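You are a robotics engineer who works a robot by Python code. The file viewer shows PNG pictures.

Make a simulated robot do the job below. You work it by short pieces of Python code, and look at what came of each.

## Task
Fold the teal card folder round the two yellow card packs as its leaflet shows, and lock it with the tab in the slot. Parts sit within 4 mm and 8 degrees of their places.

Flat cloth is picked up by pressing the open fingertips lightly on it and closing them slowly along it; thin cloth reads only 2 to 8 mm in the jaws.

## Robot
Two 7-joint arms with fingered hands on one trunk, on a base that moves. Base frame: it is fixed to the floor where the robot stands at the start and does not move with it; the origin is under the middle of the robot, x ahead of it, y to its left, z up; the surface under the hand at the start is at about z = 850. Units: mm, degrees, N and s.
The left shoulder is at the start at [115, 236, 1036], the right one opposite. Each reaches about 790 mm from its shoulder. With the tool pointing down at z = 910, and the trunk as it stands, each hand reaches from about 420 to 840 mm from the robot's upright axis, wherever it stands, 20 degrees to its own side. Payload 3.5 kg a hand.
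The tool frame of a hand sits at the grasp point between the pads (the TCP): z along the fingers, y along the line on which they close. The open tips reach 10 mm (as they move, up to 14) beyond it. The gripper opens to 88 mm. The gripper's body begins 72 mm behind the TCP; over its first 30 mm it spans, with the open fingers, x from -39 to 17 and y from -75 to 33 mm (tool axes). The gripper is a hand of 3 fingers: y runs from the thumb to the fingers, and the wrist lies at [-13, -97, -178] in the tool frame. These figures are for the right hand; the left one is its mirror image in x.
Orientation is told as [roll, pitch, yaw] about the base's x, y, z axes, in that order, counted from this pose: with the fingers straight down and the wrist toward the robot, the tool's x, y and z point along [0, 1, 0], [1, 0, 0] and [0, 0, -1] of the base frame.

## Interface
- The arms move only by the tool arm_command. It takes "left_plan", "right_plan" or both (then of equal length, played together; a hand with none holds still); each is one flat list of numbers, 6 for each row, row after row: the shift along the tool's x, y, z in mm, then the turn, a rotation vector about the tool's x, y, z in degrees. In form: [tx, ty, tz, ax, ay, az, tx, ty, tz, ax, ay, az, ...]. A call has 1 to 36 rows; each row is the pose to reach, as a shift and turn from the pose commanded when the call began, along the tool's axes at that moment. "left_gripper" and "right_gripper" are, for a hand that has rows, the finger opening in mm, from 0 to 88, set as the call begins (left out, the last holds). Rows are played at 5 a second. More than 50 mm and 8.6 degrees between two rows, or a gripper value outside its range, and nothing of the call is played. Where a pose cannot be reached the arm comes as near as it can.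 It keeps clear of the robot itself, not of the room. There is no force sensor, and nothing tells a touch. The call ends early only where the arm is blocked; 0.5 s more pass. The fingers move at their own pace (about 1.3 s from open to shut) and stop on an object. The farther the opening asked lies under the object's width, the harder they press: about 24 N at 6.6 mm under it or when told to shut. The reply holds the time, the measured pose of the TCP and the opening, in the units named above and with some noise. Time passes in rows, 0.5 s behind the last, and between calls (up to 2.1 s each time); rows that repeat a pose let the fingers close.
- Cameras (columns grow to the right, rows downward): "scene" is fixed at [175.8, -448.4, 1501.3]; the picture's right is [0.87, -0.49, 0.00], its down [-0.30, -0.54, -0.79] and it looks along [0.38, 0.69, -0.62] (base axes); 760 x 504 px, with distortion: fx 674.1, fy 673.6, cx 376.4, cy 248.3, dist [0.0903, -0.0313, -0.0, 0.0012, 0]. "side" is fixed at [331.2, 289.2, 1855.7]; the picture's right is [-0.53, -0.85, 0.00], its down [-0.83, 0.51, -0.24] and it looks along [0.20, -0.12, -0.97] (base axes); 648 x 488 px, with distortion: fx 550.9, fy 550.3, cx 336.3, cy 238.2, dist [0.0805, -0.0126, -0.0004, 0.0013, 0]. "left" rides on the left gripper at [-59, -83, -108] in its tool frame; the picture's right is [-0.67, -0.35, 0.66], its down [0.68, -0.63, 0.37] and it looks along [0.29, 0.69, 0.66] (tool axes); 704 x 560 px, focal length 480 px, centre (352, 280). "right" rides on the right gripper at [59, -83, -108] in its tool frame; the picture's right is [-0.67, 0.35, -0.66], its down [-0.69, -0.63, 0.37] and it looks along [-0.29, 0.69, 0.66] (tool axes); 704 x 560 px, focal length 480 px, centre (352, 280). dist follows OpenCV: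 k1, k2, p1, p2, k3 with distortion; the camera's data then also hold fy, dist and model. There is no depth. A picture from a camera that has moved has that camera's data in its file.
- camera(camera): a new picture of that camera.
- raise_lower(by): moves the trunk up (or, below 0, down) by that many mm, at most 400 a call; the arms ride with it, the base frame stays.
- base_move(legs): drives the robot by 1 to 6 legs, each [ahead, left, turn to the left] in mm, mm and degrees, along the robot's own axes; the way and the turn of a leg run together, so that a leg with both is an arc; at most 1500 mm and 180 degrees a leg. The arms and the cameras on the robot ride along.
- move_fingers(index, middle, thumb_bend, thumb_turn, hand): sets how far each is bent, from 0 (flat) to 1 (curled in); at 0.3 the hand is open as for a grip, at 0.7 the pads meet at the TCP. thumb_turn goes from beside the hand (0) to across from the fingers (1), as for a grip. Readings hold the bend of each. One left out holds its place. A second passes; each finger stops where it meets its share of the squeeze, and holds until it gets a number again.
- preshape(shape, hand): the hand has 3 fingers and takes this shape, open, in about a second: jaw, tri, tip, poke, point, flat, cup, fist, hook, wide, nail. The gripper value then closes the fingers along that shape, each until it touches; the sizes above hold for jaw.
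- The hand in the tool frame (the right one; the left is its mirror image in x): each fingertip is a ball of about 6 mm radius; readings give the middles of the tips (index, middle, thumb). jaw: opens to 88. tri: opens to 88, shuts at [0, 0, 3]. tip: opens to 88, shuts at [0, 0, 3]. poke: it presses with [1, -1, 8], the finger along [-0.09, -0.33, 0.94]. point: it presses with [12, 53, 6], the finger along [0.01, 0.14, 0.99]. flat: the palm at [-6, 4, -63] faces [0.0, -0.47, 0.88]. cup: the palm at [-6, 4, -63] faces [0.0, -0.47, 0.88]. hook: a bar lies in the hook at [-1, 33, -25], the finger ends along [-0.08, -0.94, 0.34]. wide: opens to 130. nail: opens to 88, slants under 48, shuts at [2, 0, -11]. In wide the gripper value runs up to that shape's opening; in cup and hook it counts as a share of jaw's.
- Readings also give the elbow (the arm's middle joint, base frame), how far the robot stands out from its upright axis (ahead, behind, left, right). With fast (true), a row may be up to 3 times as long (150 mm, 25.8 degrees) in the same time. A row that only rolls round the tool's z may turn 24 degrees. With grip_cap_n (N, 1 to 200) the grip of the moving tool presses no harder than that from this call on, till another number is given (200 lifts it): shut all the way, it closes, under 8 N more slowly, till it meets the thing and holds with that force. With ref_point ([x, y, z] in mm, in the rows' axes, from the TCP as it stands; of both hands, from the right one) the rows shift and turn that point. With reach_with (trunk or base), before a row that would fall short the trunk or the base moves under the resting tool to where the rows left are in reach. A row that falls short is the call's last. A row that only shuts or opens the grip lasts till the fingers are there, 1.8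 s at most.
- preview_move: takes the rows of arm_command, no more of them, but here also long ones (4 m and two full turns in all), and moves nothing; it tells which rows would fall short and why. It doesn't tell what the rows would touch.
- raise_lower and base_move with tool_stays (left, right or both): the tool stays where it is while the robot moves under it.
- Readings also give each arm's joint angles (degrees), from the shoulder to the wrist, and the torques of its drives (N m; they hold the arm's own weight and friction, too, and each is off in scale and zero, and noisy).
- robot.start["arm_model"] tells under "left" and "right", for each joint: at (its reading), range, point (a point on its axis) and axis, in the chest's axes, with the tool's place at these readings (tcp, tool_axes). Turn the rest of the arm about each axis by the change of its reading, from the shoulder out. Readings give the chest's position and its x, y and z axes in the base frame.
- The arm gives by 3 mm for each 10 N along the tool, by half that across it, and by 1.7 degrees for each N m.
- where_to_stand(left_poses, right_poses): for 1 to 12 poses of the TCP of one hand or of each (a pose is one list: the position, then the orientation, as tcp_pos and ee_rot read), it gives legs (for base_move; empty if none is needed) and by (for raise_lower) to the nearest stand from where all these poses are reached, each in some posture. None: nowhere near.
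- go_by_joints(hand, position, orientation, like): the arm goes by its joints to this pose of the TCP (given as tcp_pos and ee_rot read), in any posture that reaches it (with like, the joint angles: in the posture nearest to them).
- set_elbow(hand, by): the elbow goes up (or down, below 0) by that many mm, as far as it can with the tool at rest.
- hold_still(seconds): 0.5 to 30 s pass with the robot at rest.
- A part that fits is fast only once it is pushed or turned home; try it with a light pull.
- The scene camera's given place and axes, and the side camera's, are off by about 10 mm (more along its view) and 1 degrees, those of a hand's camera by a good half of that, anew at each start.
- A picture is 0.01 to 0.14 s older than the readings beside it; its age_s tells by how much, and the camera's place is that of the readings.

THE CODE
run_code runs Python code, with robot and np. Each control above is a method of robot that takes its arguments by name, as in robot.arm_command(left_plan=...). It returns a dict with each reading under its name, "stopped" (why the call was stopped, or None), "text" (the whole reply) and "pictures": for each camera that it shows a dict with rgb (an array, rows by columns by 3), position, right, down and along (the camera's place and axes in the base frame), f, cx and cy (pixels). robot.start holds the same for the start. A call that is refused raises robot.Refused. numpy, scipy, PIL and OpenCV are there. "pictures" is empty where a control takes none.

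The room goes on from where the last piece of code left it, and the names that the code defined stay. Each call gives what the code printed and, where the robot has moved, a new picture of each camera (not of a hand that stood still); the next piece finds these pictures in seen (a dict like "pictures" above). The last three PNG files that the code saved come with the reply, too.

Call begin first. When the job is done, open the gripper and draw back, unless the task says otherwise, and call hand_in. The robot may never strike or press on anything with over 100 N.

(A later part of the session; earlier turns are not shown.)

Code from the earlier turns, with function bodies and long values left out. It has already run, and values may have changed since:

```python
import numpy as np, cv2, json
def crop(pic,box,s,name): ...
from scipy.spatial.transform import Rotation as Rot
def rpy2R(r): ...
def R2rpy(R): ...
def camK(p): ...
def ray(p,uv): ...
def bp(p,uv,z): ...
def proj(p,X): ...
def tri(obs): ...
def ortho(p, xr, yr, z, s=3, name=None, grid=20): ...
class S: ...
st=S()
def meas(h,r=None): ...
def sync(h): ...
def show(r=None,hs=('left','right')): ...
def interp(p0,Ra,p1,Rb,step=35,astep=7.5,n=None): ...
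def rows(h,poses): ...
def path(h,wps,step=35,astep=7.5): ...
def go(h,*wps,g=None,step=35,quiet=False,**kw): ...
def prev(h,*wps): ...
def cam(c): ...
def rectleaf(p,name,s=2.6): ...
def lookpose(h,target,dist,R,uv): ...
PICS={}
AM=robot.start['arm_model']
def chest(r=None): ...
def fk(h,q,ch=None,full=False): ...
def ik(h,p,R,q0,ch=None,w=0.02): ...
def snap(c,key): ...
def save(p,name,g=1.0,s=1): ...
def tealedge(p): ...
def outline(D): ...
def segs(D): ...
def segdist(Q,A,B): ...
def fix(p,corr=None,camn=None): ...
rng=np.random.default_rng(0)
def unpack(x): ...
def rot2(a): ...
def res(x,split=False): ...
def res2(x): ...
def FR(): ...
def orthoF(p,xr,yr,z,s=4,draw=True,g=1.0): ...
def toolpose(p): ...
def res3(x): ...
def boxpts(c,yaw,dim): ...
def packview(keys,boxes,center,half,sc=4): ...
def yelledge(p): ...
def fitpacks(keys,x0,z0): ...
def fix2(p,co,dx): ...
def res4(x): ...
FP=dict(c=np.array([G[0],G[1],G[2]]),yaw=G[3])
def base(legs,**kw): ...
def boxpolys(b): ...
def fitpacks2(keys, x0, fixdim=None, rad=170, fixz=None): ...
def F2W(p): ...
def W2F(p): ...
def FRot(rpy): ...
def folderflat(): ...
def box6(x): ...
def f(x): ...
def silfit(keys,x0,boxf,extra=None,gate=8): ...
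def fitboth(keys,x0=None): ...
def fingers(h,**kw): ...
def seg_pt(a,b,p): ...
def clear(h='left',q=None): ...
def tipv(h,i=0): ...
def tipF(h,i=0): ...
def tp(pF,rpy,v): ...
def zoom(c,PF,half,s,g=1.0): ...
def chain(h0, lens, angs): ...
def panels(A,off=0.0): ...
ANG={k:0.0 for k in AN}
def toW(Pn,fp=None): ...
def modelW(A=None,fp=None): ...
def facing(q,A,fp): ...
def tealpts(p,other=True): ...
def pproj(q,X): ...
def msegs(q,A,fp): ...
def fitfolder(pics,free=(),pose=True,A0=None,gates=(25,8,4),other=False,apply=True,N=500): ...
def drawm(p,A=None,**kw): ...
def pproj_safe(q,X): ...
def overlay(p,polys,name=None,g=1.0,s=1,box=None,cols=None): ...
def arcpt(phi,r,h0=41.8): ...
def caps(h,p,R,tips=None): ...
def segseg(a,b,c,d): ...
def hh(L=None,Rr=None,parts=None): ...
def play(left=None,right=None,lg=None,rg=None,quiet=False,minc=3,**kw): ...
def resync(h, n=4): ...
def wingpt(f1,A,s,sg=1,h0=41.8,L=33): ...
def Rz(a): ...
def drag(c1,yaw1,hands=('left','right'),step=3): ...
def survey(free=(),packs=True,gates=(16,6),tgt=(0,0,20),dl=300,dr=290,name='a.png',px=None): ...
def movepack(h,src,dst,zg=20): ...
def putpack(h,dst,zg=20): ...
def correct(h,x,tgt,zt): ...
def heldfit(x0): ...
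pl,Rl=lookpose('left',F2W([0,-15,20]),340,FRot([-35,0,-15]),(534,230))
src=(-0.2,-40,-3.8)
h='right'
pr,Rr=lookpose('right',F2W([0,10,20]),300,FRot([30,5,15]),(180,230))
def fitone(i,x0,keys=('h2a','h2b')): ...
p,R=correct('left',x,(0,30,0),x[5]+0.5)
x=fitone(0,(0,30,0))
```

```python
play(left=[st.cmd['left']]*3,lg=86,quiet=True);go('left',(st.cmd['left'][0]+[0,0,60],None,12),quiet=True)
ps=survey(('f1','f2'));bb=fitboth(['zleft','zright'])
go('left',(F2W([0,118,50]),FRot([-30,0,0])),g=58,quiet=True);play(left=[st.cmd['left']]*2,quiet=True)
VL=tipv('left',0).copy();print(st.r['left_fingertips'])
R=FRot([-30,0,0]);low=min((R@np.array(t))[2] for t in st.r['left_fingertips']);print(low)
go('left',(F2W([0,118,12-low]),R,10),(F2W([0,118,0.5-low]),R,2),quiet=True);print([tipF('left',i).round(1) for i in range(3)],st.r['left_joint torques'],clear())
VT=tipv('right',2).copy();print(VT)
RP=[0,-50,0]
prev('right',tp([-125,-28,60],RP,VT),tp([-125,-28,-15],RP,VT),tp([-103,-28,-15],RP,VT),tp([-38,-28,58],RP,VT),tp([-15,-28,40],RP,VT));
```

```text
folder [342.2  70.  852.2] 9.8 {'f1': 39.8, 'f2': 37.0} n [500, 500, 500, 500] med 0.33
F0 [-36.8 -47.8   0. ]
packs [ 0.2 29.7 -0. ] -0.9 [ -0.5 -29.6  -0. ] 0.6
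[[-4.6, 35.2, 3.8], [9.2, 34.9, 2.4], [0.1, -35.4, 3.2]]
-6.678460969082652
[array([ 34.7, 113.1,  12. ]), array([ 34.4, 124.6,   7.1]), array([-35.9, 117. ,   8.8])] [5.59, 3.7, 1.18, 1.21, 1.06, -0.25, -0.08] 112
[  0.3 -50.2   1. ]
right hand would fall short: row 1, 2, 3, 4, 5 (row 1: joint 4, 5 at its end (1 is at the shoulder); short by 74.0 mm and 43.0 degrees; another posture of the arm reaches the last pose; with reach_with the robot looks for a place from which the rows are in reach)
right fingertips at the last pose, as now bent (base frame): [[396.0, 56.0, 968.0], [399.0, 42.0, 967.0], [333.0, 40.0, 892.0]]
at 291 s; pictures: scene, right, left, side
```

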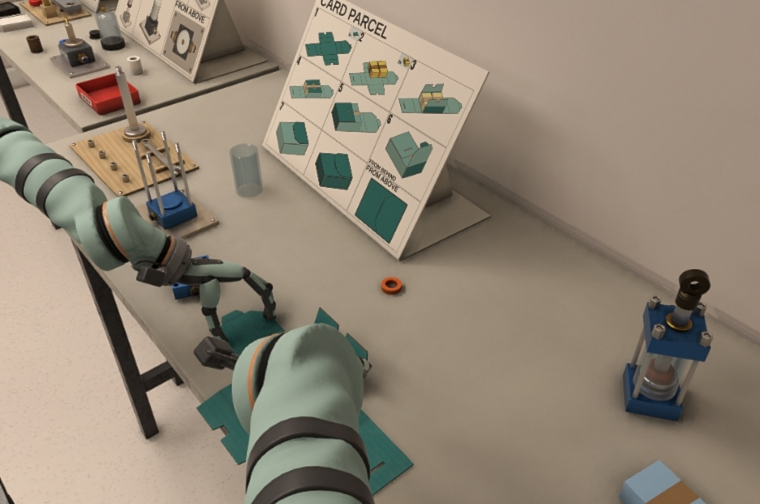

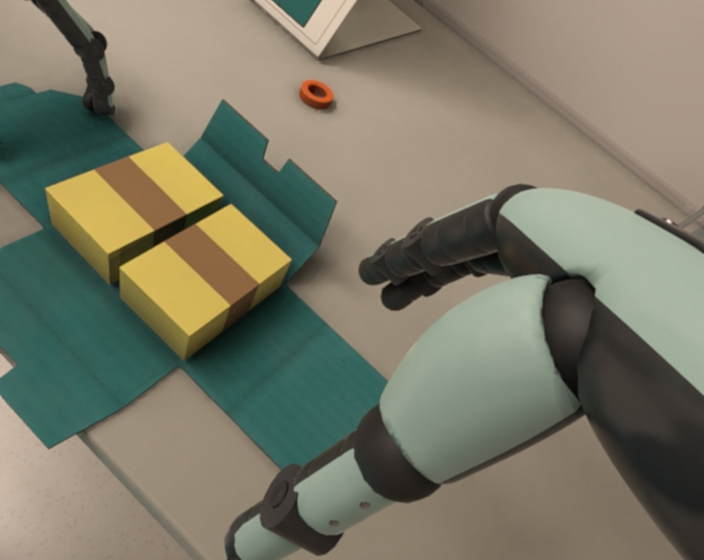

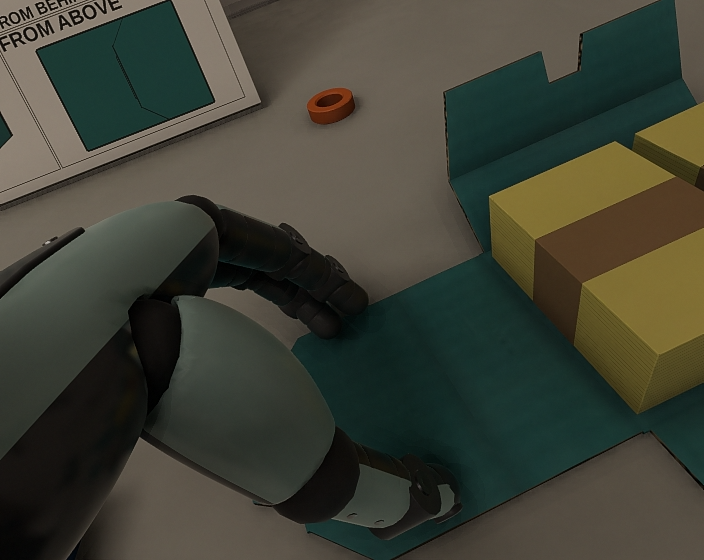

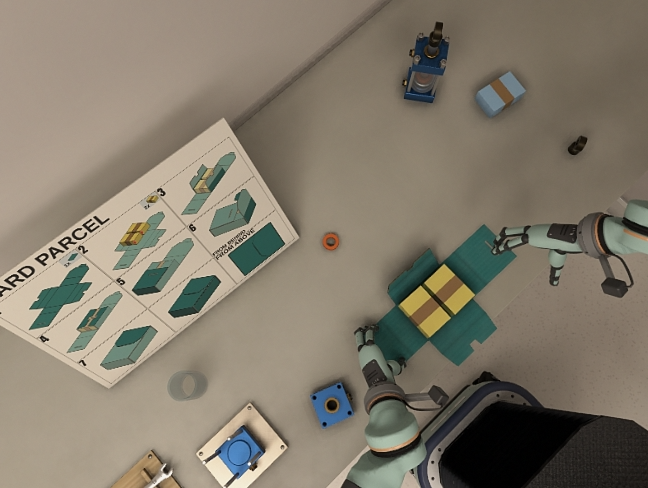

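```python
cp,cR=chest();print(cp,st.r['right_joint angles'])
def follow(h,wps,q,ch,astep=12):
    p,R=fk(h,q,ch);out=[];rg=np.array(AM[h]['range'])
    for w in wps:
        for a,b in interp(p,R,w[0],w[1],60,astep): q,e=ik(h,a,b,q,ch,w=0.05)
        p,R=w[:2];out.append((q.round().astype(int).tolist(),round(e,1)))
    return out
for back in(60,120):
  for RP in([0,-50,0],[20,-45,0],[25,-40,20]):
    ch=(cp-back*Rz(10)[:,0],cR)
    o=follow('right',[tp([-125,-28,60],RP,VT),tp([-125,-28,-15],RP,VT),tp([-38,-28,58],RP,VT),tp([-15,-28,40],RP,VT)],np.array(st.r['right_joint angles']),ch)
    print(back,RP,o[1],o[3])
```

```text
[-137.3   33.8 1123.3] [101.4, 88.0, -92.2, 129.1, -110.7, 46.8, -129.7]
60 [0, -50, 0] ([136, -15, -147, 122, -164, 111, -26], np.float64(27.1)) ([136, 6, -147, 108, -164, 91, -41], np.float64(39.1))
60 [20, -45, 0] ([3, 16, -18, 121, -164, 21, -172], np.float64(47.3)) ([26, 18, -13, 108, -164, 34, -172], np.float64(42.7))
60 [25, -40, 20] ([13, 27, -23, 122, -159, 36, -172], np.float64(0.0)) ([35, 30, -21, 105, -149, 39, -172], np.float64(0.0))
120 [0, -50, 0] ([132, -4, -147, 111, -164, 102, -36], np.float64(41.4)) ([130, 11, -147, 95, -164, 80, -46], np.float64(39.9))
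120 [20, -45, 0] ([13, 15, -16, 111, -164, 23, -172], np.float64(41.9)) ([35, 16, -12, 95, -164, 32, -172], np.float64(34.2))
120 [25, -40, 20] ([28, 38, -33, 111, -164, 26, -148], np.float64(0.0)) ([51, 41, -40, 90, -143, 20, -150], np.float64(0.0))
at 291 s; pictures: none, as the robot has not moved
```

```python
def postures(h,w,ch=None,n=40):
    rg=np.array(AM[h]['range']);res_=[];ch=ch or chest()
    for i in range(n):
        q0=np.r_[rng.uniform(20,130),rng.uniform(10,90),rng.uniform(-110,0),90,rng.uniform(-140,140,3)]
        q,e=ik(h,w[0],w[1],q0,ch,w=0.01)
        if e<0.5: res_.append((round(float(np.min(np.minimum(q-rg[:,0],rg[:,1]-q)))),q.round().astype(int).tolist(),W2F(fk(h,q,ch,True)[2][3]).round().tolist()))
    return sorted(res_,reverse=True)
for back,RP in((0,[0,-50,0]),(80,[0,-50,0]),(0,[0,-50,30])):
    ch=(cp-back*Rz(10)[:,0],cR)
    o=postures('right',tp([-110,-28,-5],RP,VT),ch,25);print(back,RP)
    for a in o[:5]: print('  ',a)
    if o: print('   path',follow('right',[tp([-38,-28,58],RP,VT),tp([-15,-28,40],RP,VT)],np.array(o[0][1],float),ch))
```

```text
0 [0, -50, 0]
   (13, [5, 15, -46, 131, -41, -70, 74], [-441.0, -251.0, -33.0])
   (13, [3, 13, -44, 131, -42, -66, 71], [-453.0, -241.0, -34.0])
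   (13, [1, 10, -43, 131, -43, -63, 69], [-464.0, -230.0, -35.0])
   (13, [-3, 5, -40, 131, -45, -56, 62], [-486.0, -205.0, -34.0])
   (13, [-3, 5, -40, 131, -45, -56, 62], [-486.0, -206.0, -34.0])
   path [([20, 10, -35, 129, -22, -76, 63], np.float64(0.0)), ([22, 11, -34, 123, -23, -71, 66], np.float64(0.0))]
80 [0, -50, 0]
   (24, [16, 12, -37, 120, -33, -65, 72], [-460.0, -237.0, -30.0])
   (24, [14, 9, -35, 120, -34, -61, 68], [-473.0, -222.0, -33.0])
   (24, [13, 8, -34, 120, -35, -59, 65], [-478.0, -215.0, -35.0])
   (24, [11, 5, -32, 120, -36, -56, 61], [-489.0, -201.0, -36.0])
   (23, [44, 36, -66, 121, 107, 102, -128], [-328.0, -324.0, 62.0])
   path [([31, 10, -29, 115, -18, -69, 64], np.float64(0.0)), ([33, 11, -28, 108, -20, -64, 67], np.float64(0.0))]
0 [0, -50, 30]
   (10, [1, 22, -29, 134, 3, -34, 28], [-459.0, -293.0, -21.0])
   (10, [1, 22, -30, 134, 1, -35, 30], [-456.0, -297.0, -20.0])
   (10, [0, 21, -29, 134, 4, -34, 27], [-461.0, -289.0, -22.0])
   (10, [-1, 17, -27, 134, 10, -34, 18], [-472.0, -272.0, -26.0])
   (10, [-4, 12, -24, 134, 18, -35, 6], [-485.0, -248.0, -30.0])
   path [([19, 23, -24, 131, 17, -49, 33], np.float64(0.0)), ([21, 23, -24, 124, 16, -43, 32], np.float64(0.0))]
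at 291 s; pictures: none, as the robot has not moved
```

```python
VH=np.array([-9.0,30.8,-7.9])
wps=[(F2W([0,-150,130]),FRot([0,0,-60])),(F2W([-30,-120,130]),FRot([0,0,-120])),tp([-125,-28,90],[0,0,-180],VH),tp([-125,-28,-15],[0,0,-180],VH),tp([-38,-28,58],[0,0,-180],VH),tp([-15,-28,40],[0,0,-180],VH)]
for o in follow('right',wps,np.array(st.r['right_joint angles']),chest()): print(o)
prev('right',*wps);print([hh(None,w) for w in wps])
```

```text
([119, 57, -104, 111, -136, 114, -82], np.float64(0.0))
([114, 45, -99, 90, -122, 141, -52], np.float64(0.0))
([83, 39, -62, 91, -116, 138, 22], np.float64(0.0))
([74, 34, -66, 85, -121, 129, 21], np.float64(0.0))
([91, 30, -75, 60, -118, 140, -1], np.float64(0.1))
([93, 24, -79, 47, -118, 140, -10], np.float64(0.1))
right hand would fall short: row 3, 4, 5, 6 (row 3: joint 7 at its end (1 is at the shoulder); short by 49.0 mm and 130.0 degrees; another posture of the arm reaches the last pose; with reach_with the robot looks for a place from which the rows are in reach)
right fingertips at the last pose, as now bent (base frame): [[316.0, 23.0, 882.0], [314.0, 37.0, 881.0], [414.0, 45.0, 883.0]]
[(175, 'cam', 'cam'), (169, 'cam', 'wrist'), (109, 'cam', 'palm'), (95, 'cam', 'wrist'), (122, 'cam', 'palm'), (128, 'th', 'mid')]
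at 291 s; pictures: scene, side
```

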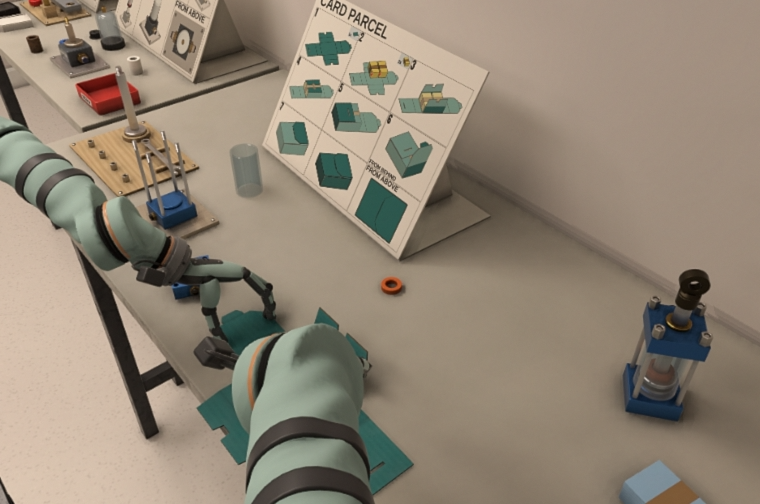

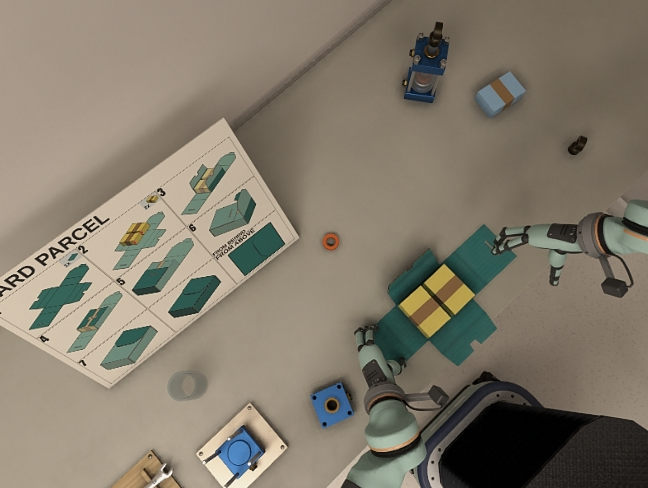

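```python
go('right',wps[0],quiet=True);go('right',wps[1],quiet=True)
st.r=robot.preshape(shape='hook',hand='right');st.r=robot.hold_still(seconds=2);print(st.r['right_fingertips'])
VH=tipv('right',1).copy();RP=[0,0,-180]
prev('right',tp([-125,-20,90],RP,VH),tp([-125,-20,-15],RP,VH),tp([-102,-20,-15],RP,VH),tp([-38,-20,58],RP,VH),tp([-15,-20,40],RP,VH));
```

```text
[[7.2, 28.2, -13.9], [-9.2, 31.1, -9.6], [40.8, 41.5, -34.9]]
every row is in reach
right fingertips at the last pose, as now bent (base frame): [[337.0, 33.0, 896.0], [331.0, 48.0, 891.0], [330.0, -3.0, 917.0]]
at 300 s; pictures: scene, right, side
```

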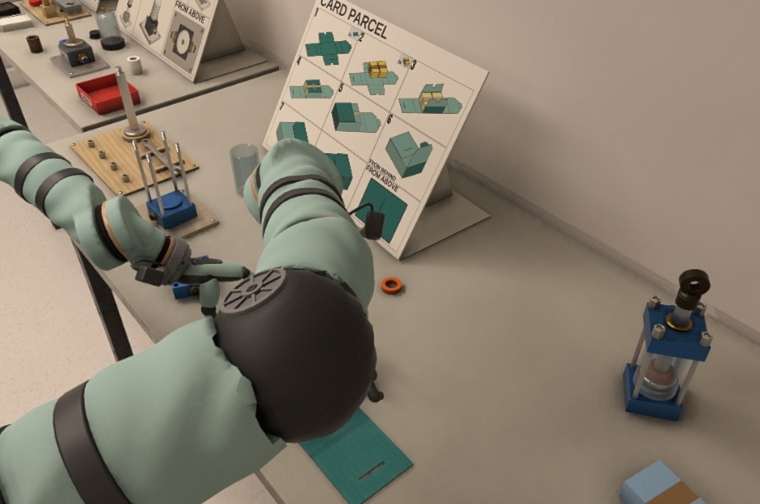

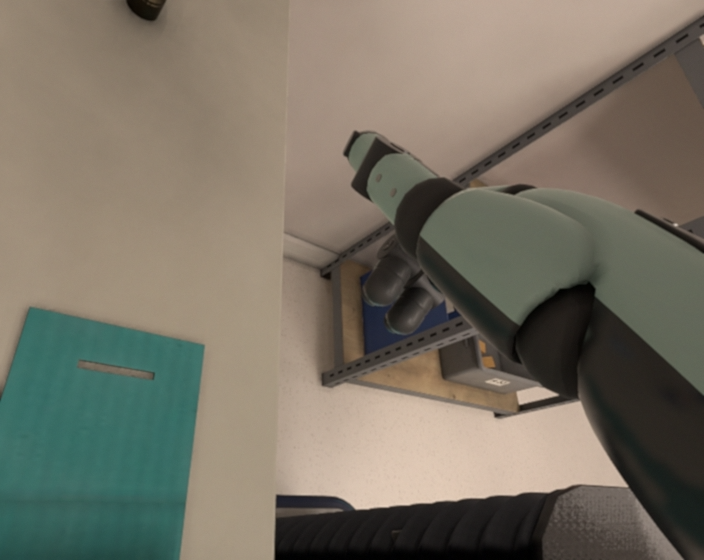

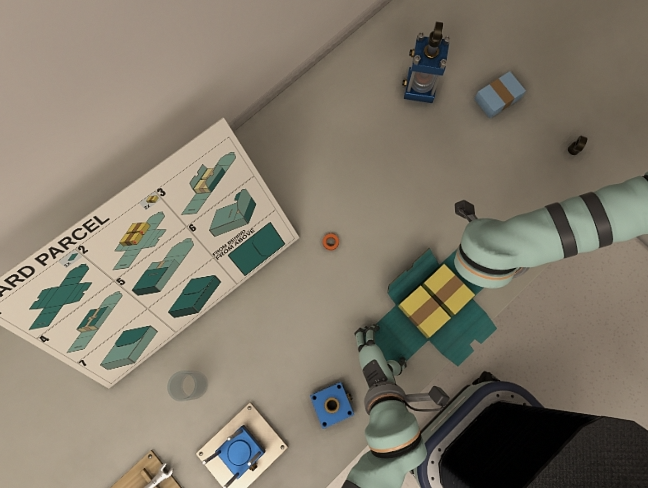

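```python
VH=tipv('right',0).copy();Y=-36
go('right',tp([-124,Y,90],RP,VH),quiet=True)
go('right',tp([-124,Y,20],RP,VH)+(20,),tp([-124,Y,-13],RP,VH)+(8,),tp([-102.5,Y,-13],RP,VH)+(4,),quiet=True);print(tipF('right'),st.r['right_joint torques'])
a=snap('right','z')['rgb']
def polar(al,r): X,z=arcpt(al,r);return [-X,Y,z]
go('right',*[tp(polar(al,r),RP,VH)+(3,) for al,r in((-3,60.5),(6,60),(15,59),(25,58),(35,57))],quiet=True);print(tipF('right'),st.r['right_joint torques'])
ps=[snap('right','z'),snap('left','zl'),snap('side','zs')];ANG.update(n1=35,n2=15);fitfolder(ps,('n1','n2'),gates=(30,12,5))
save(np.hstack([a,drawm(ps[0])]),'a.png')
```

```text
[-102.7  -35.1  -14.6] [11.76, 4.19, 7.05, 1.34, 0.28, 0.26, 0.05]
[-87.3 -34.9  30.8] [12.31, 3.31, 7.58, 0.55, 0.36, 0.26, 0.02]
folder [344.5  70.4 852.2] 10.8 {'n1': 39.5, 'n2': 4.4} n [500, 500, 282] med 0.78
at 309 s; pictures: scene, right, side, a.png
```

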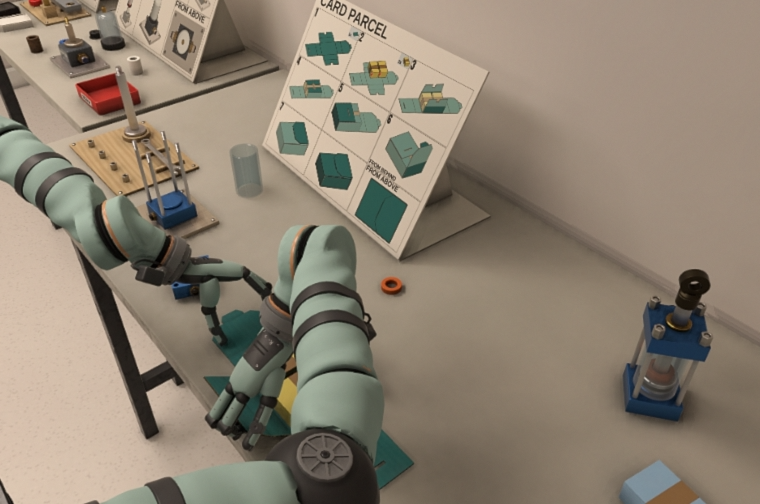

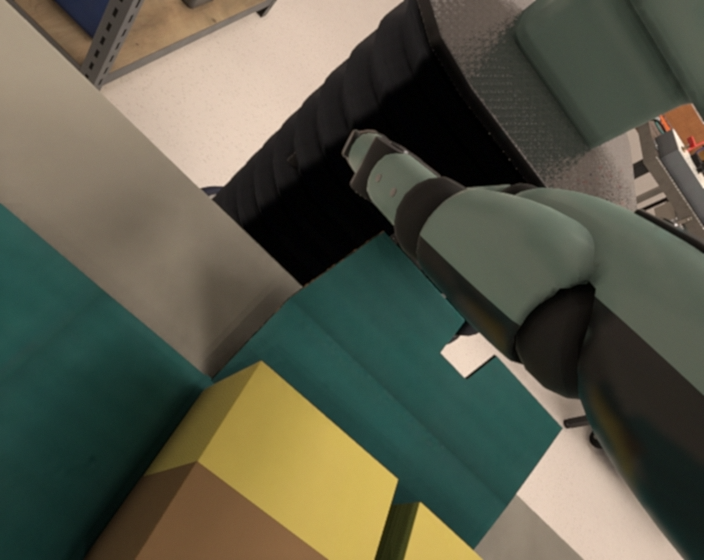

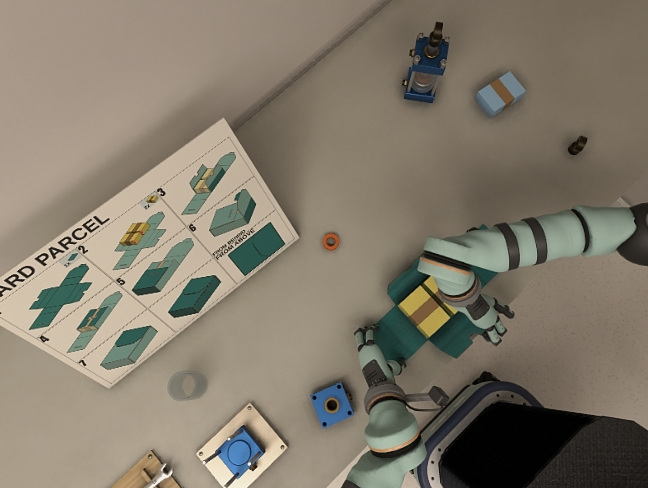

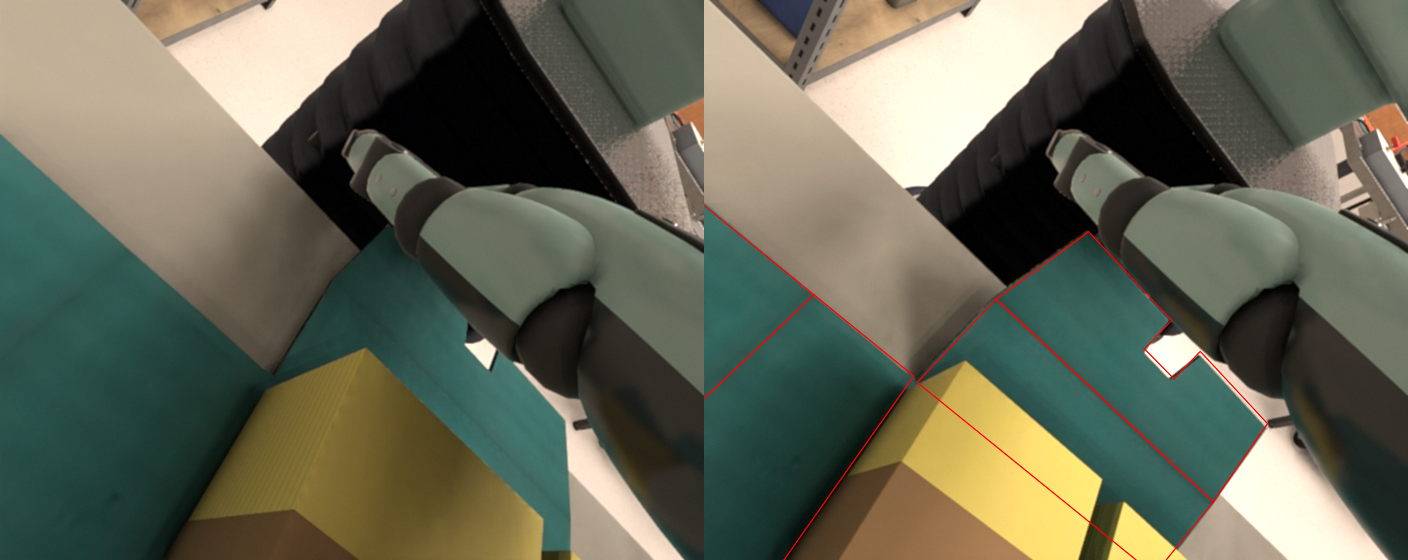

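```python
go('right',*[tp(polar(al,r),RP,VH)+(3,) for al,r in((40,57),(50,57),(60,57),(70,57),(80,57.5),(90,58.5))],quiet=True);print(tipF('right'),st.r['right_joint torques'])
ps=[snap('right','z'),snap('left','zl'),snap('side','zs')];ANG.update(n1=88,n2=15);fitfolder(ps,('n1','n2'),gates=(20,10,5));a=drawm(ps[0])
go('right',*[tp([X,Y,z],RP,VH)+(2.5,) for X,z in((-35,57),(-28,55),(-21,50),(-17,45.5))],quiet=True);print(tipF('right'),st.r['right_joint torques'])
b=snap('right','z')['rgb']
go('right',*[tp([X,Y,z],RP,VH)+(4,) for X,z in((-21,50),(-30,57),(-50,60),(-75,52),(-95,50))],tp([-100,Y,100],RP,VH),quiet=True)
ps=[snap('right','z'),snap('left','zl'),snap('side','zs'),snap('scene','zc')];ANG.update(n1=50,n2=42);fitfolder(ps,('n1','n2'),gates=(20,10,5))
save(np.hstack([a,b]),'a.png')
```

```text
[-40.8 -35.1  56.7] [12.84, 4.39, 6.34, 0.18, 0.22, 0.17, 0.08]
folder [346.9  69.  852.2] 11.8 {'n1': 95.3, 'n2': 4.5} n [500, 500, 188] med 0.59
[-17.3 -34.4  46. ] [12.76, 4.48, 4.93, -0.55, -0.4, -0.26, 0.0]
folder [355.2  69.5 852.2] 15.5 {'n1': 79.0, 'n2': 27.7} n [351, 500, 193, 117] med 0.79
at 324 s; pictures: scene, right, side, a.png
```

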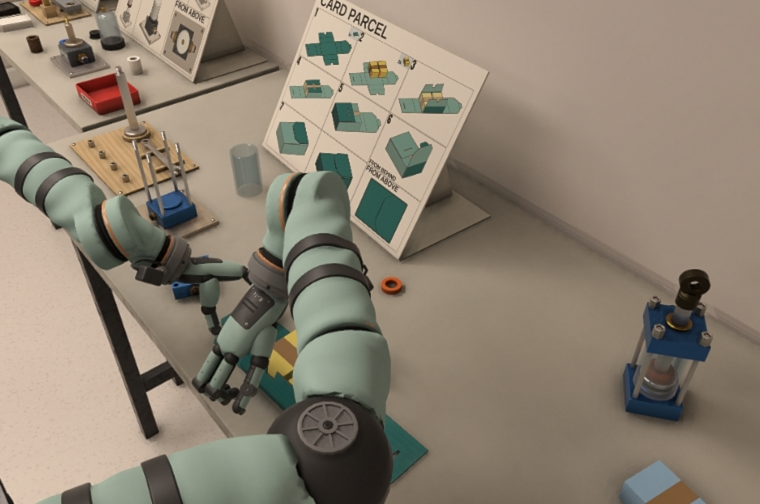

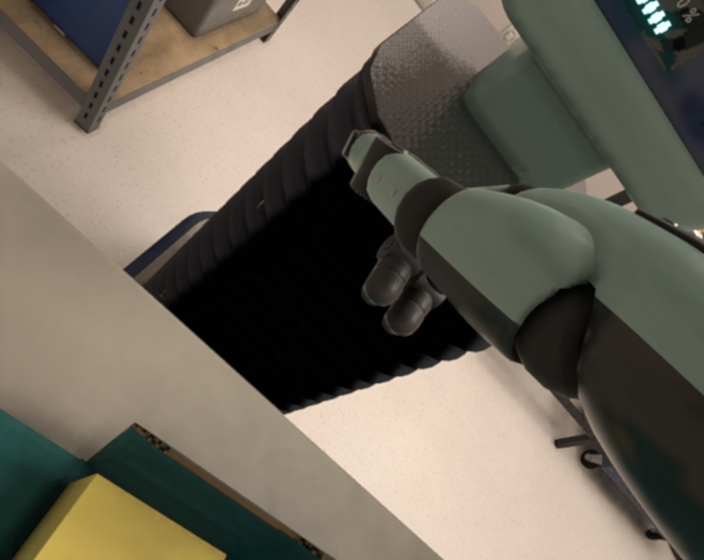

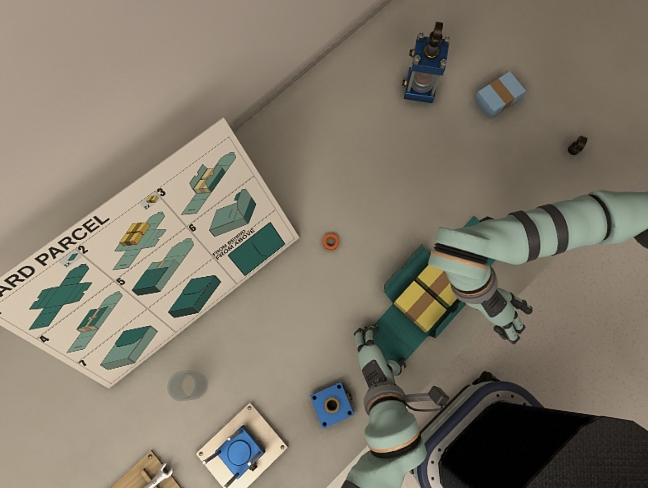

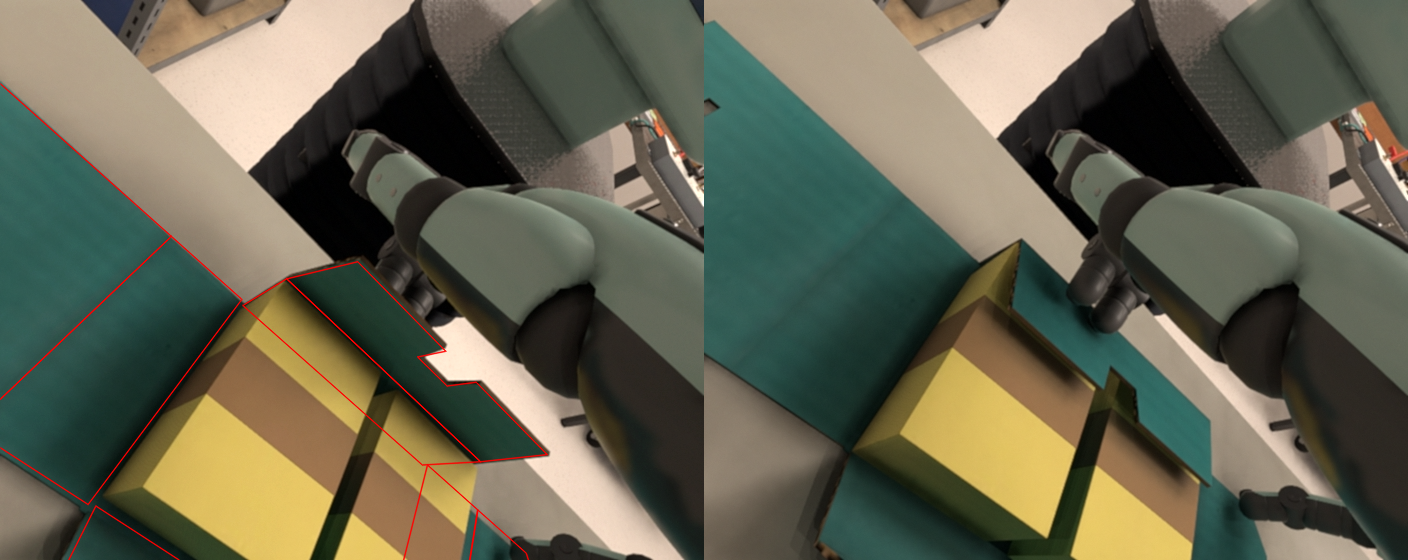

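```python
go('right',(F2W([-30,-120,140]),FRot([0,0,-120])),quiet=True);go('right',(F2W([0,-150,130]),FRot([0,0,-60])),quiet=True)
go('left',(st.cmd['left'][0]+[0,0,8],None,3),(st.cmd['left'][0]+[0,0,70],None,15),quiet=True)
st.r=robot.preshape(shape='jaw',hand='right');st.r=robot.hold_still(seconds=1.5)
ANG.update(n1=60,n2=35);ps=survey(('n1','n2'),gates=(30,12,6));fitfolder(ps,('n1','n2','f1','f2'),gates=(8,4));bb=fitboth(['zleft','zright'])
save(np.hstack([overlay(p,list(facing(fix(p),ANG,FP).values()),g=g) for p,g in zip(ps[:2],(1.6,1))]),'a.png')
```

```text
folder [353.   69.  852.2] 14.3 {'n1': 73.4, 'n2': 35.0} n [500, 500, 500, 304] med 0.47
F0 [-26.3 -50.8   0. ]
folder [353.   68.9 852.2] 14.3 {'n1': 73.4, 'n2': 34.9, 'f1': 38.4, 'f2': 39.6} n [500, 500, 500, 295] med 0.4
packs [ 4.9 29.9 -0.6] 0.1 [  4.6 -30.1  -0.6] -0.1
at 336 s; pictures: scene, right, left, side, a.png
```

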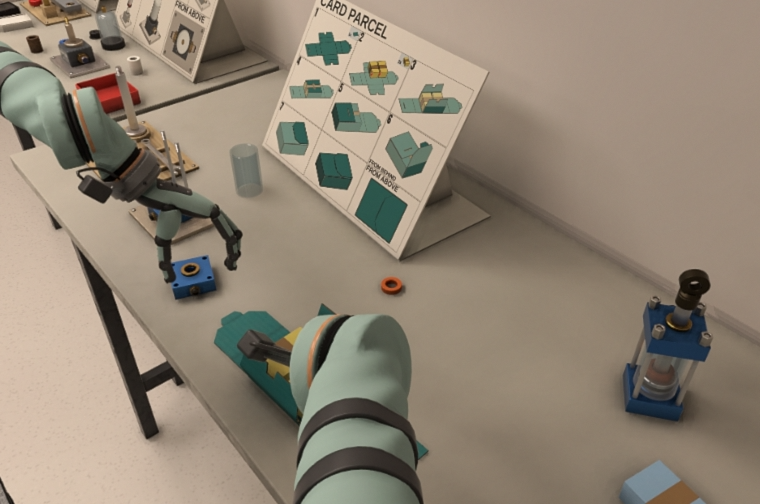

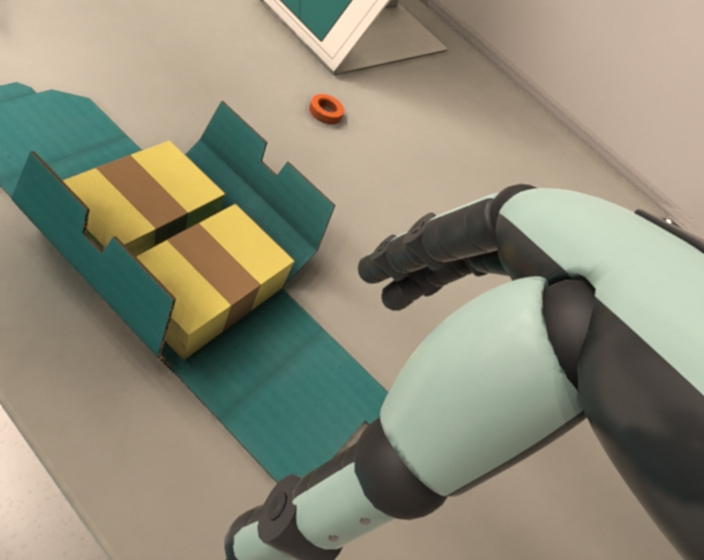

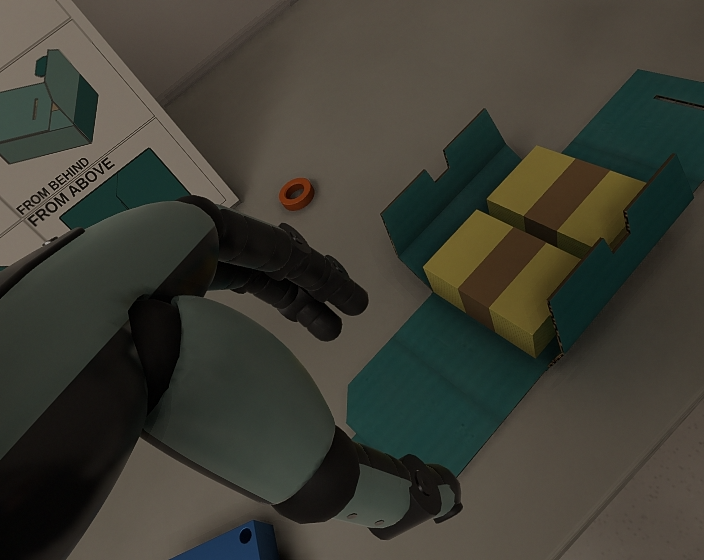

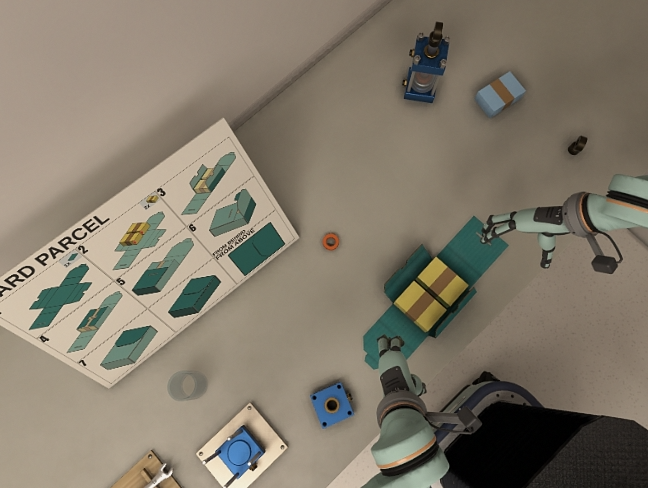

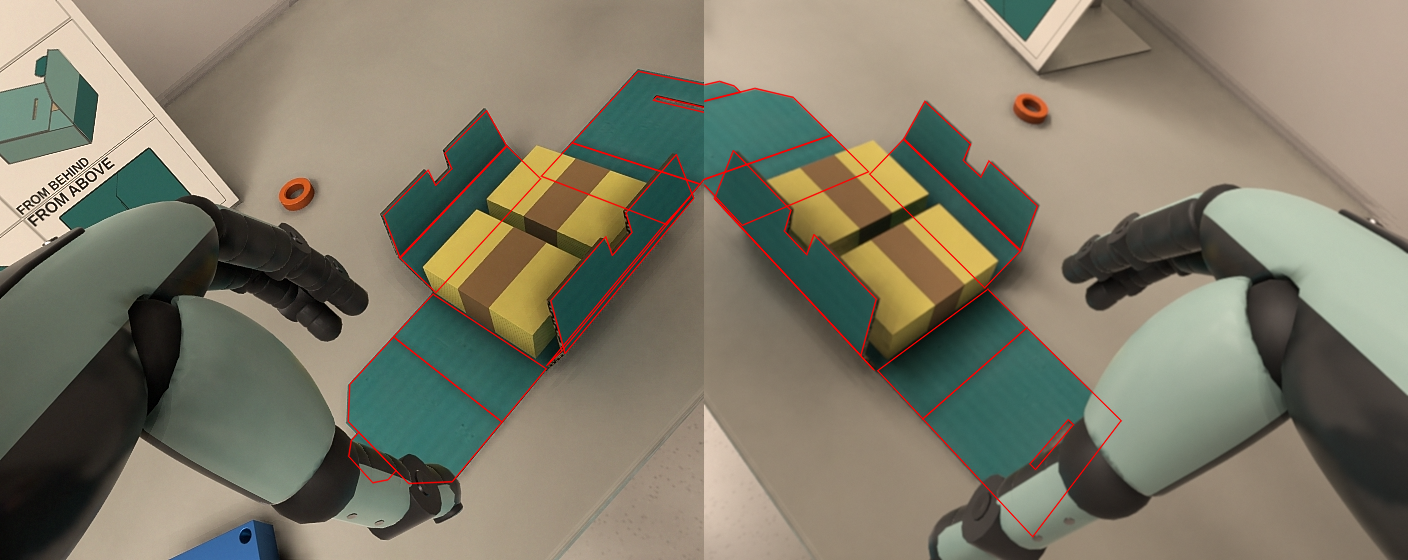

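```python
def level(h,roll,yaw,i=None):
    # pitch that puts the lowest finger and the thumb at the same height
    T=[np.array(t) for t in st.r[h+'_fingertips']];best=None
    for p in np.arange(-20,20,0.25):
        R=FR()@Rz(yaw)@rpy2R([0,p,0]) if roll==0 else FR()@Rz(yaw)@Rot.from_euler('x',roll,degrees=True).as_matrix()@rpy2R([0,p,0])
        z=[(R@t)[2] for t in T];e=abs(min(z[:2])-z[2])
        if best is None or e<best[0]: best=(e,R,z[2])
    return best[1],best[2]
def pin(h,XY,z0,roll,yaw,g,depth=5,above=45):
    go(h,(F2W([XY[0],XY[1],z0+above]),FR()@Rz(yaw)@rpy2R([roll,0,0])),g=g,quiet=True);play(**{h:[st.cmd[h]]*3},quiet=True)
    R,low=level(h,roll,yaw);t0=np.array(st.r[h+'_joint torques'])
    go(h,(F2W([XY[0],XY[1],z0+11-low]),R,10),(F2W([XY[0],XY[1],z0+6-depth-low]),R,2),quiet=True)
    print('pin',h,[tipF(h,i).round(1).tolist() for i in range(3)],np.array(st.r[h+'_joint torques'])-t0)
pin('right',(0,-122),0,5,0,60,depth=6)
RP=[-10,35,0]
go('left',(F2W([40,60,130]),FRot(RP)),g=88,quiet=True);play(left=[st.cmd['left']]*2,quiet=True)
VL=(tipv('left',0)+tipv('left',1))/2;print(st.r['left_fingertips'])
go('left',tp([92,25,75],RP,VL),tp([86,25,15],RP,VL)+(10,),*[tp([X,25,z],RP,VL)+(2.5,) for X,z in((68,15),(58,19.5),(51,22),(47.5,22))],quiet=True)
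print([tipF('left',i).round(1) for i in range(3)],hh())
snap('left','zleft');snap('right','zright');snap('side','zside');ANG.update(f1=93,f2=45)
fitfolder([PICS['zleft'],PICS['zright'],PICS['zside']],('f1','f2'),gates=(16,6));bb=fitboth(['zleft','zright'])
save(np.hstack([overlay(p,list(facing(fix(p),ANG,FP).values())+boxpolys(bb[0])+boxpolys(bb[1]),g=g) for p,g in zip((PICS['zleft'],PICS['zright']),(1.6,1))]),'a.png')
```

```text
!! off by right [0.9 1.4 7.3]
pin right [[36.1, -115.1, 8.3], [37.1, -130.4, 6.8], [-36.0, -121.3, 7.9]] [-6.2 -3.4 -7.7  1.3  1.9  0.4 -0.1]
[[-5.2, 49.0, 1.7], [8.9, 49.6, 3.7], [0.0, -50.4, 0.9]]
[array([43.1, 17.9, 25.8]), array([47.5, 31.8, 20.5]), array([-32.6,  22.4,  81.2])] (87, 'th', 'cam')
folder [350.8  70.1 852.2] 14.9 {'f1': 90.2, 'f2': 37.7} n [500, 500, 177] med 0.47
packs [ 1.7 33.5 -0.4] 3.7 [  2.8 -30.2  -0.4] 0.0
at 352 s; pictures: scene, right, left, side, a.png
```

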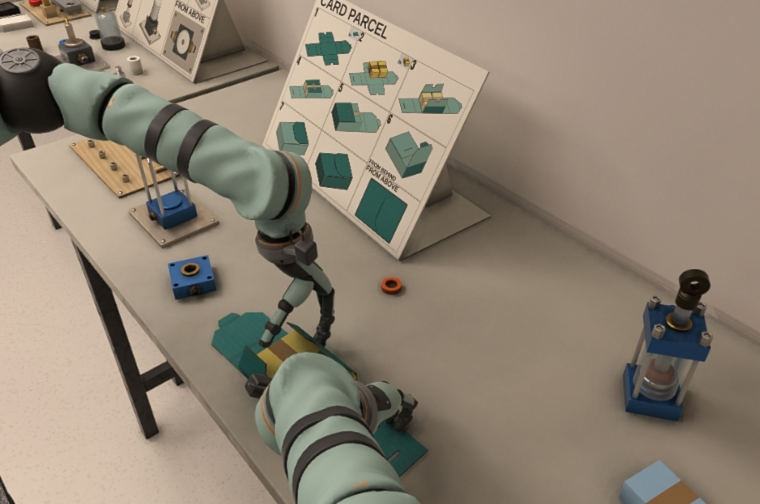

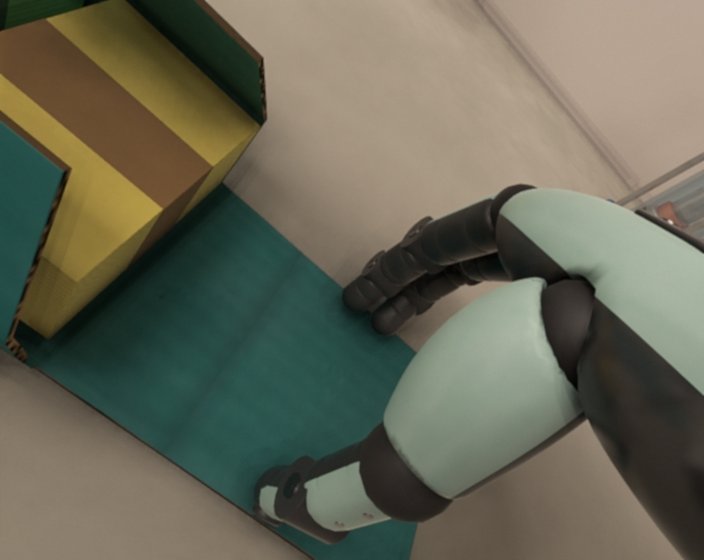

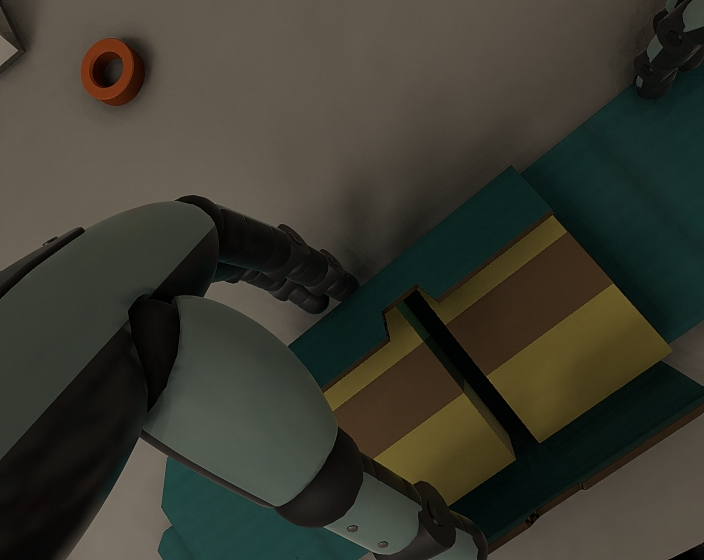

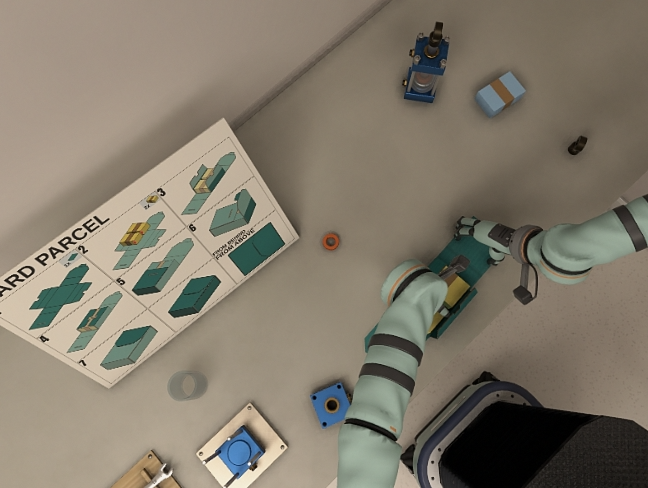

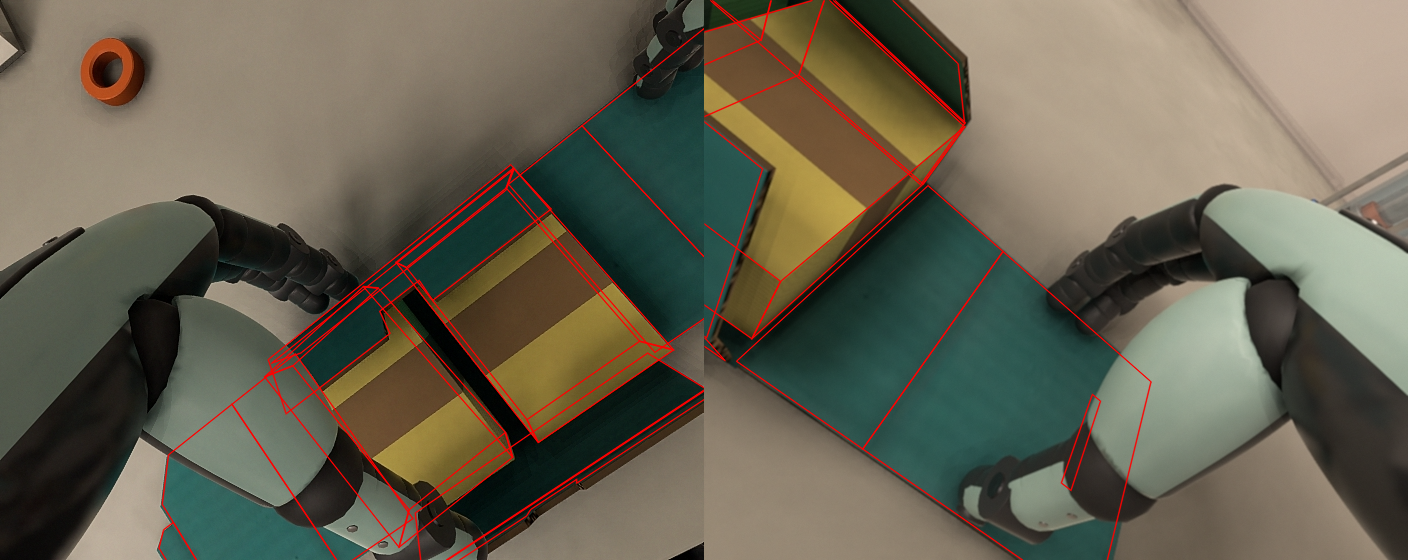

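```python
p,R=st.cmd['left'];go('left',(p+FR()@[-4,0,0],R,1),quiet=True);print([tipF('left',i).round(1) for i in range(3)],st.r['left_joint torques'])
snap('left','zleft');snap('right','zright');snap('side','zside')
fitfolder([PICS['zleft'],PICS['zright'],PICS['zside']],('f1','f2'),gates=(10,5))
save(np.hstack([orthoF(PICS[k],(-60,60),(-80,70),29.5,4,False,g) for k,g in(('zleft',1.6),('zright',1))]),'a.png')
```

```text
[array([42.1, 14.6, 24.6]), array([47.3, 29.2, 18.7]), array([-33. ,  20.8,  79.2])] [15.38, 3.78, 5.99, 0.53, 0.56, 0.18, -0.1]
folder [348.8  70.3 852.2] 15.7 {'f1': 94.7, 'f2': 36.8} n [500, 486, 155] med 0.3
at 356 s; pictures: scene, left, side, a.png
```

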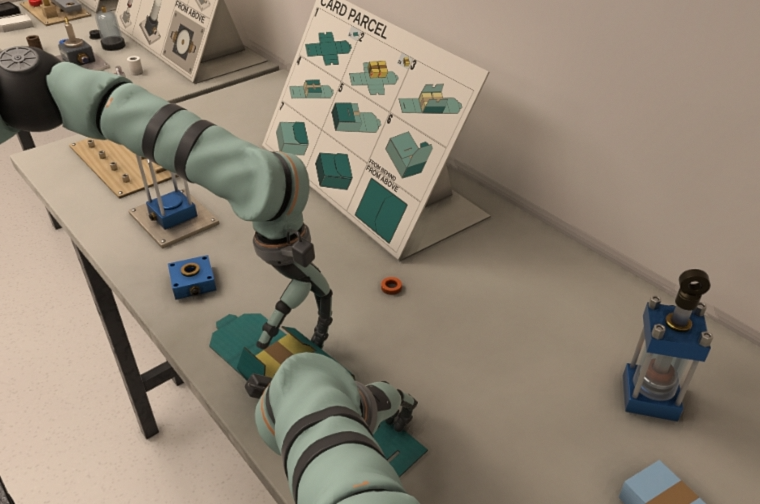

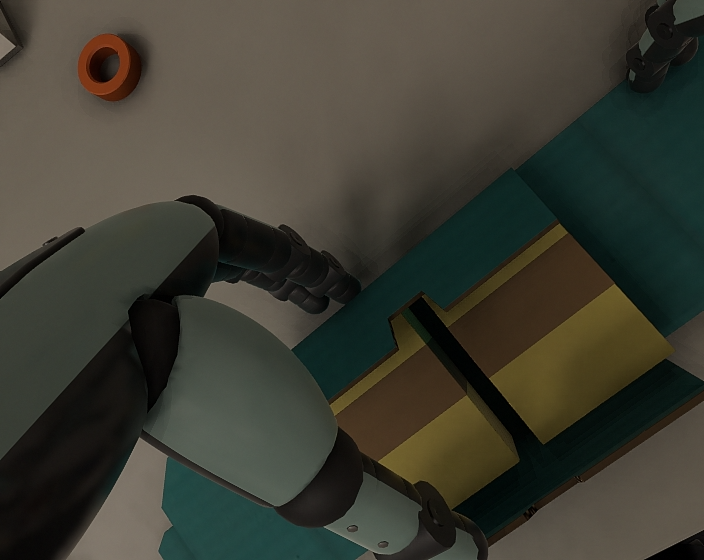

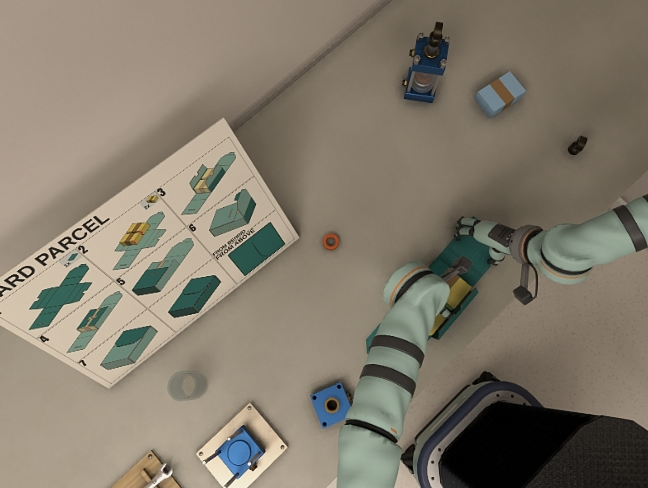

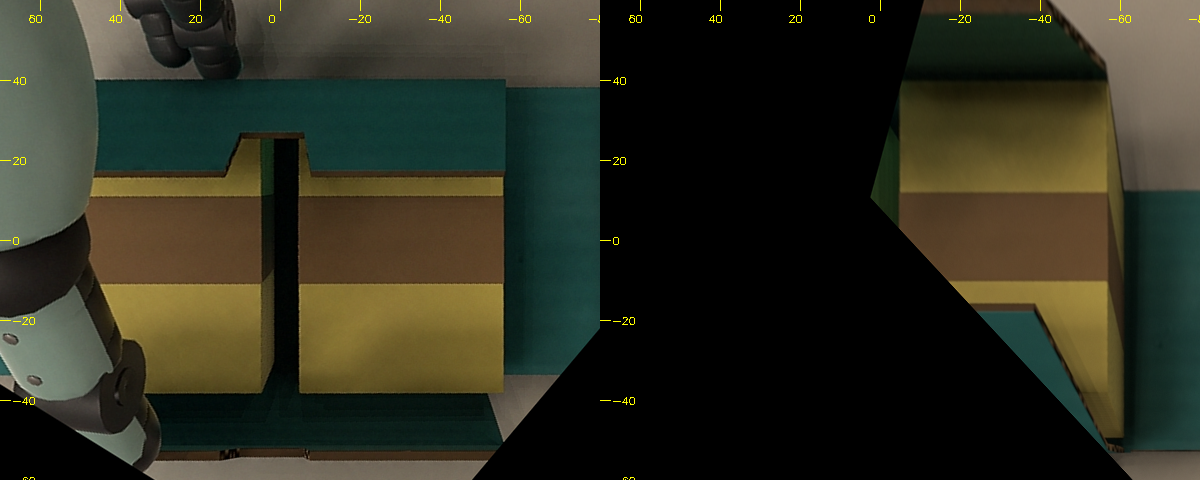

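```python
go('left',tp([66,25,22],RP,VL)+(4,),tp([80,25,30],RP,VL)+(6,),tp([80,30,85],RP,VL)+(15,),(F2W([0,38,105]),FRot([-15,0,0])),quiet=True)
st.r=robot.preshape(shape='wide',hand='left');play(left=[st.cmd['left']]*4,lg=118,quiet=True);print(st.r['left_fingertips'])
ps=[snap('left','zleft'),snap('right','zright'),snap('side','zside')];ANG.update(f1=65,f2=37);fitfolder(ps,('f1','f2','n1','n2'),gates=(16,6))
go('left',(F2W([2,37,47]),FRot([-15,0,0]),8),quiet=True);print([tipF('left',i).round(1) for i in range(3)],hh())
a=snap('left','z')['rgb']
play(left=[(F2W([1,37,47.5]),FRot([-15,-2,0]))]*4,lg=88,grip_cap_n=10,quiet=True)
play(left=[(F2W([0,37,48.5]),FRot([-15,-3,0]))]*4,lg=60,quiet=True);print([tipF('left',i).round(1) for i in range(3)],st.r['left_fingertips'])
save(a,'a.png',1.6)
```

```text
[[-5.1, 63.5, -7.0], [9.2, 64.1, -5.5], [0.1, -65.4, -7.9]]
folder [348.2  67.9 852.2] 16.0 {'f1': 71.7, 'f2': 38.2, 'n1': 72.6, 'n2': 35.9} n [500, 500, 354] med 0.39
[array([66.3, 33.4, 55.7]), array([66.8, 46.8, 50.6]), array([-62.6,  37.8,  54.8])] (47, 'cam', 'cam')
[array([39. , 30.4, 45.6]), array([40.4, 44.6, 43.9]), array([-37.5,  35.3,  43.1])] [[-5.1, 38.4, 5.1], [9.1, 39.8, 3.1], [-0.2, -38.1, 2.5]]
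at 370 s; pictures: scene, left, side, a.png
```

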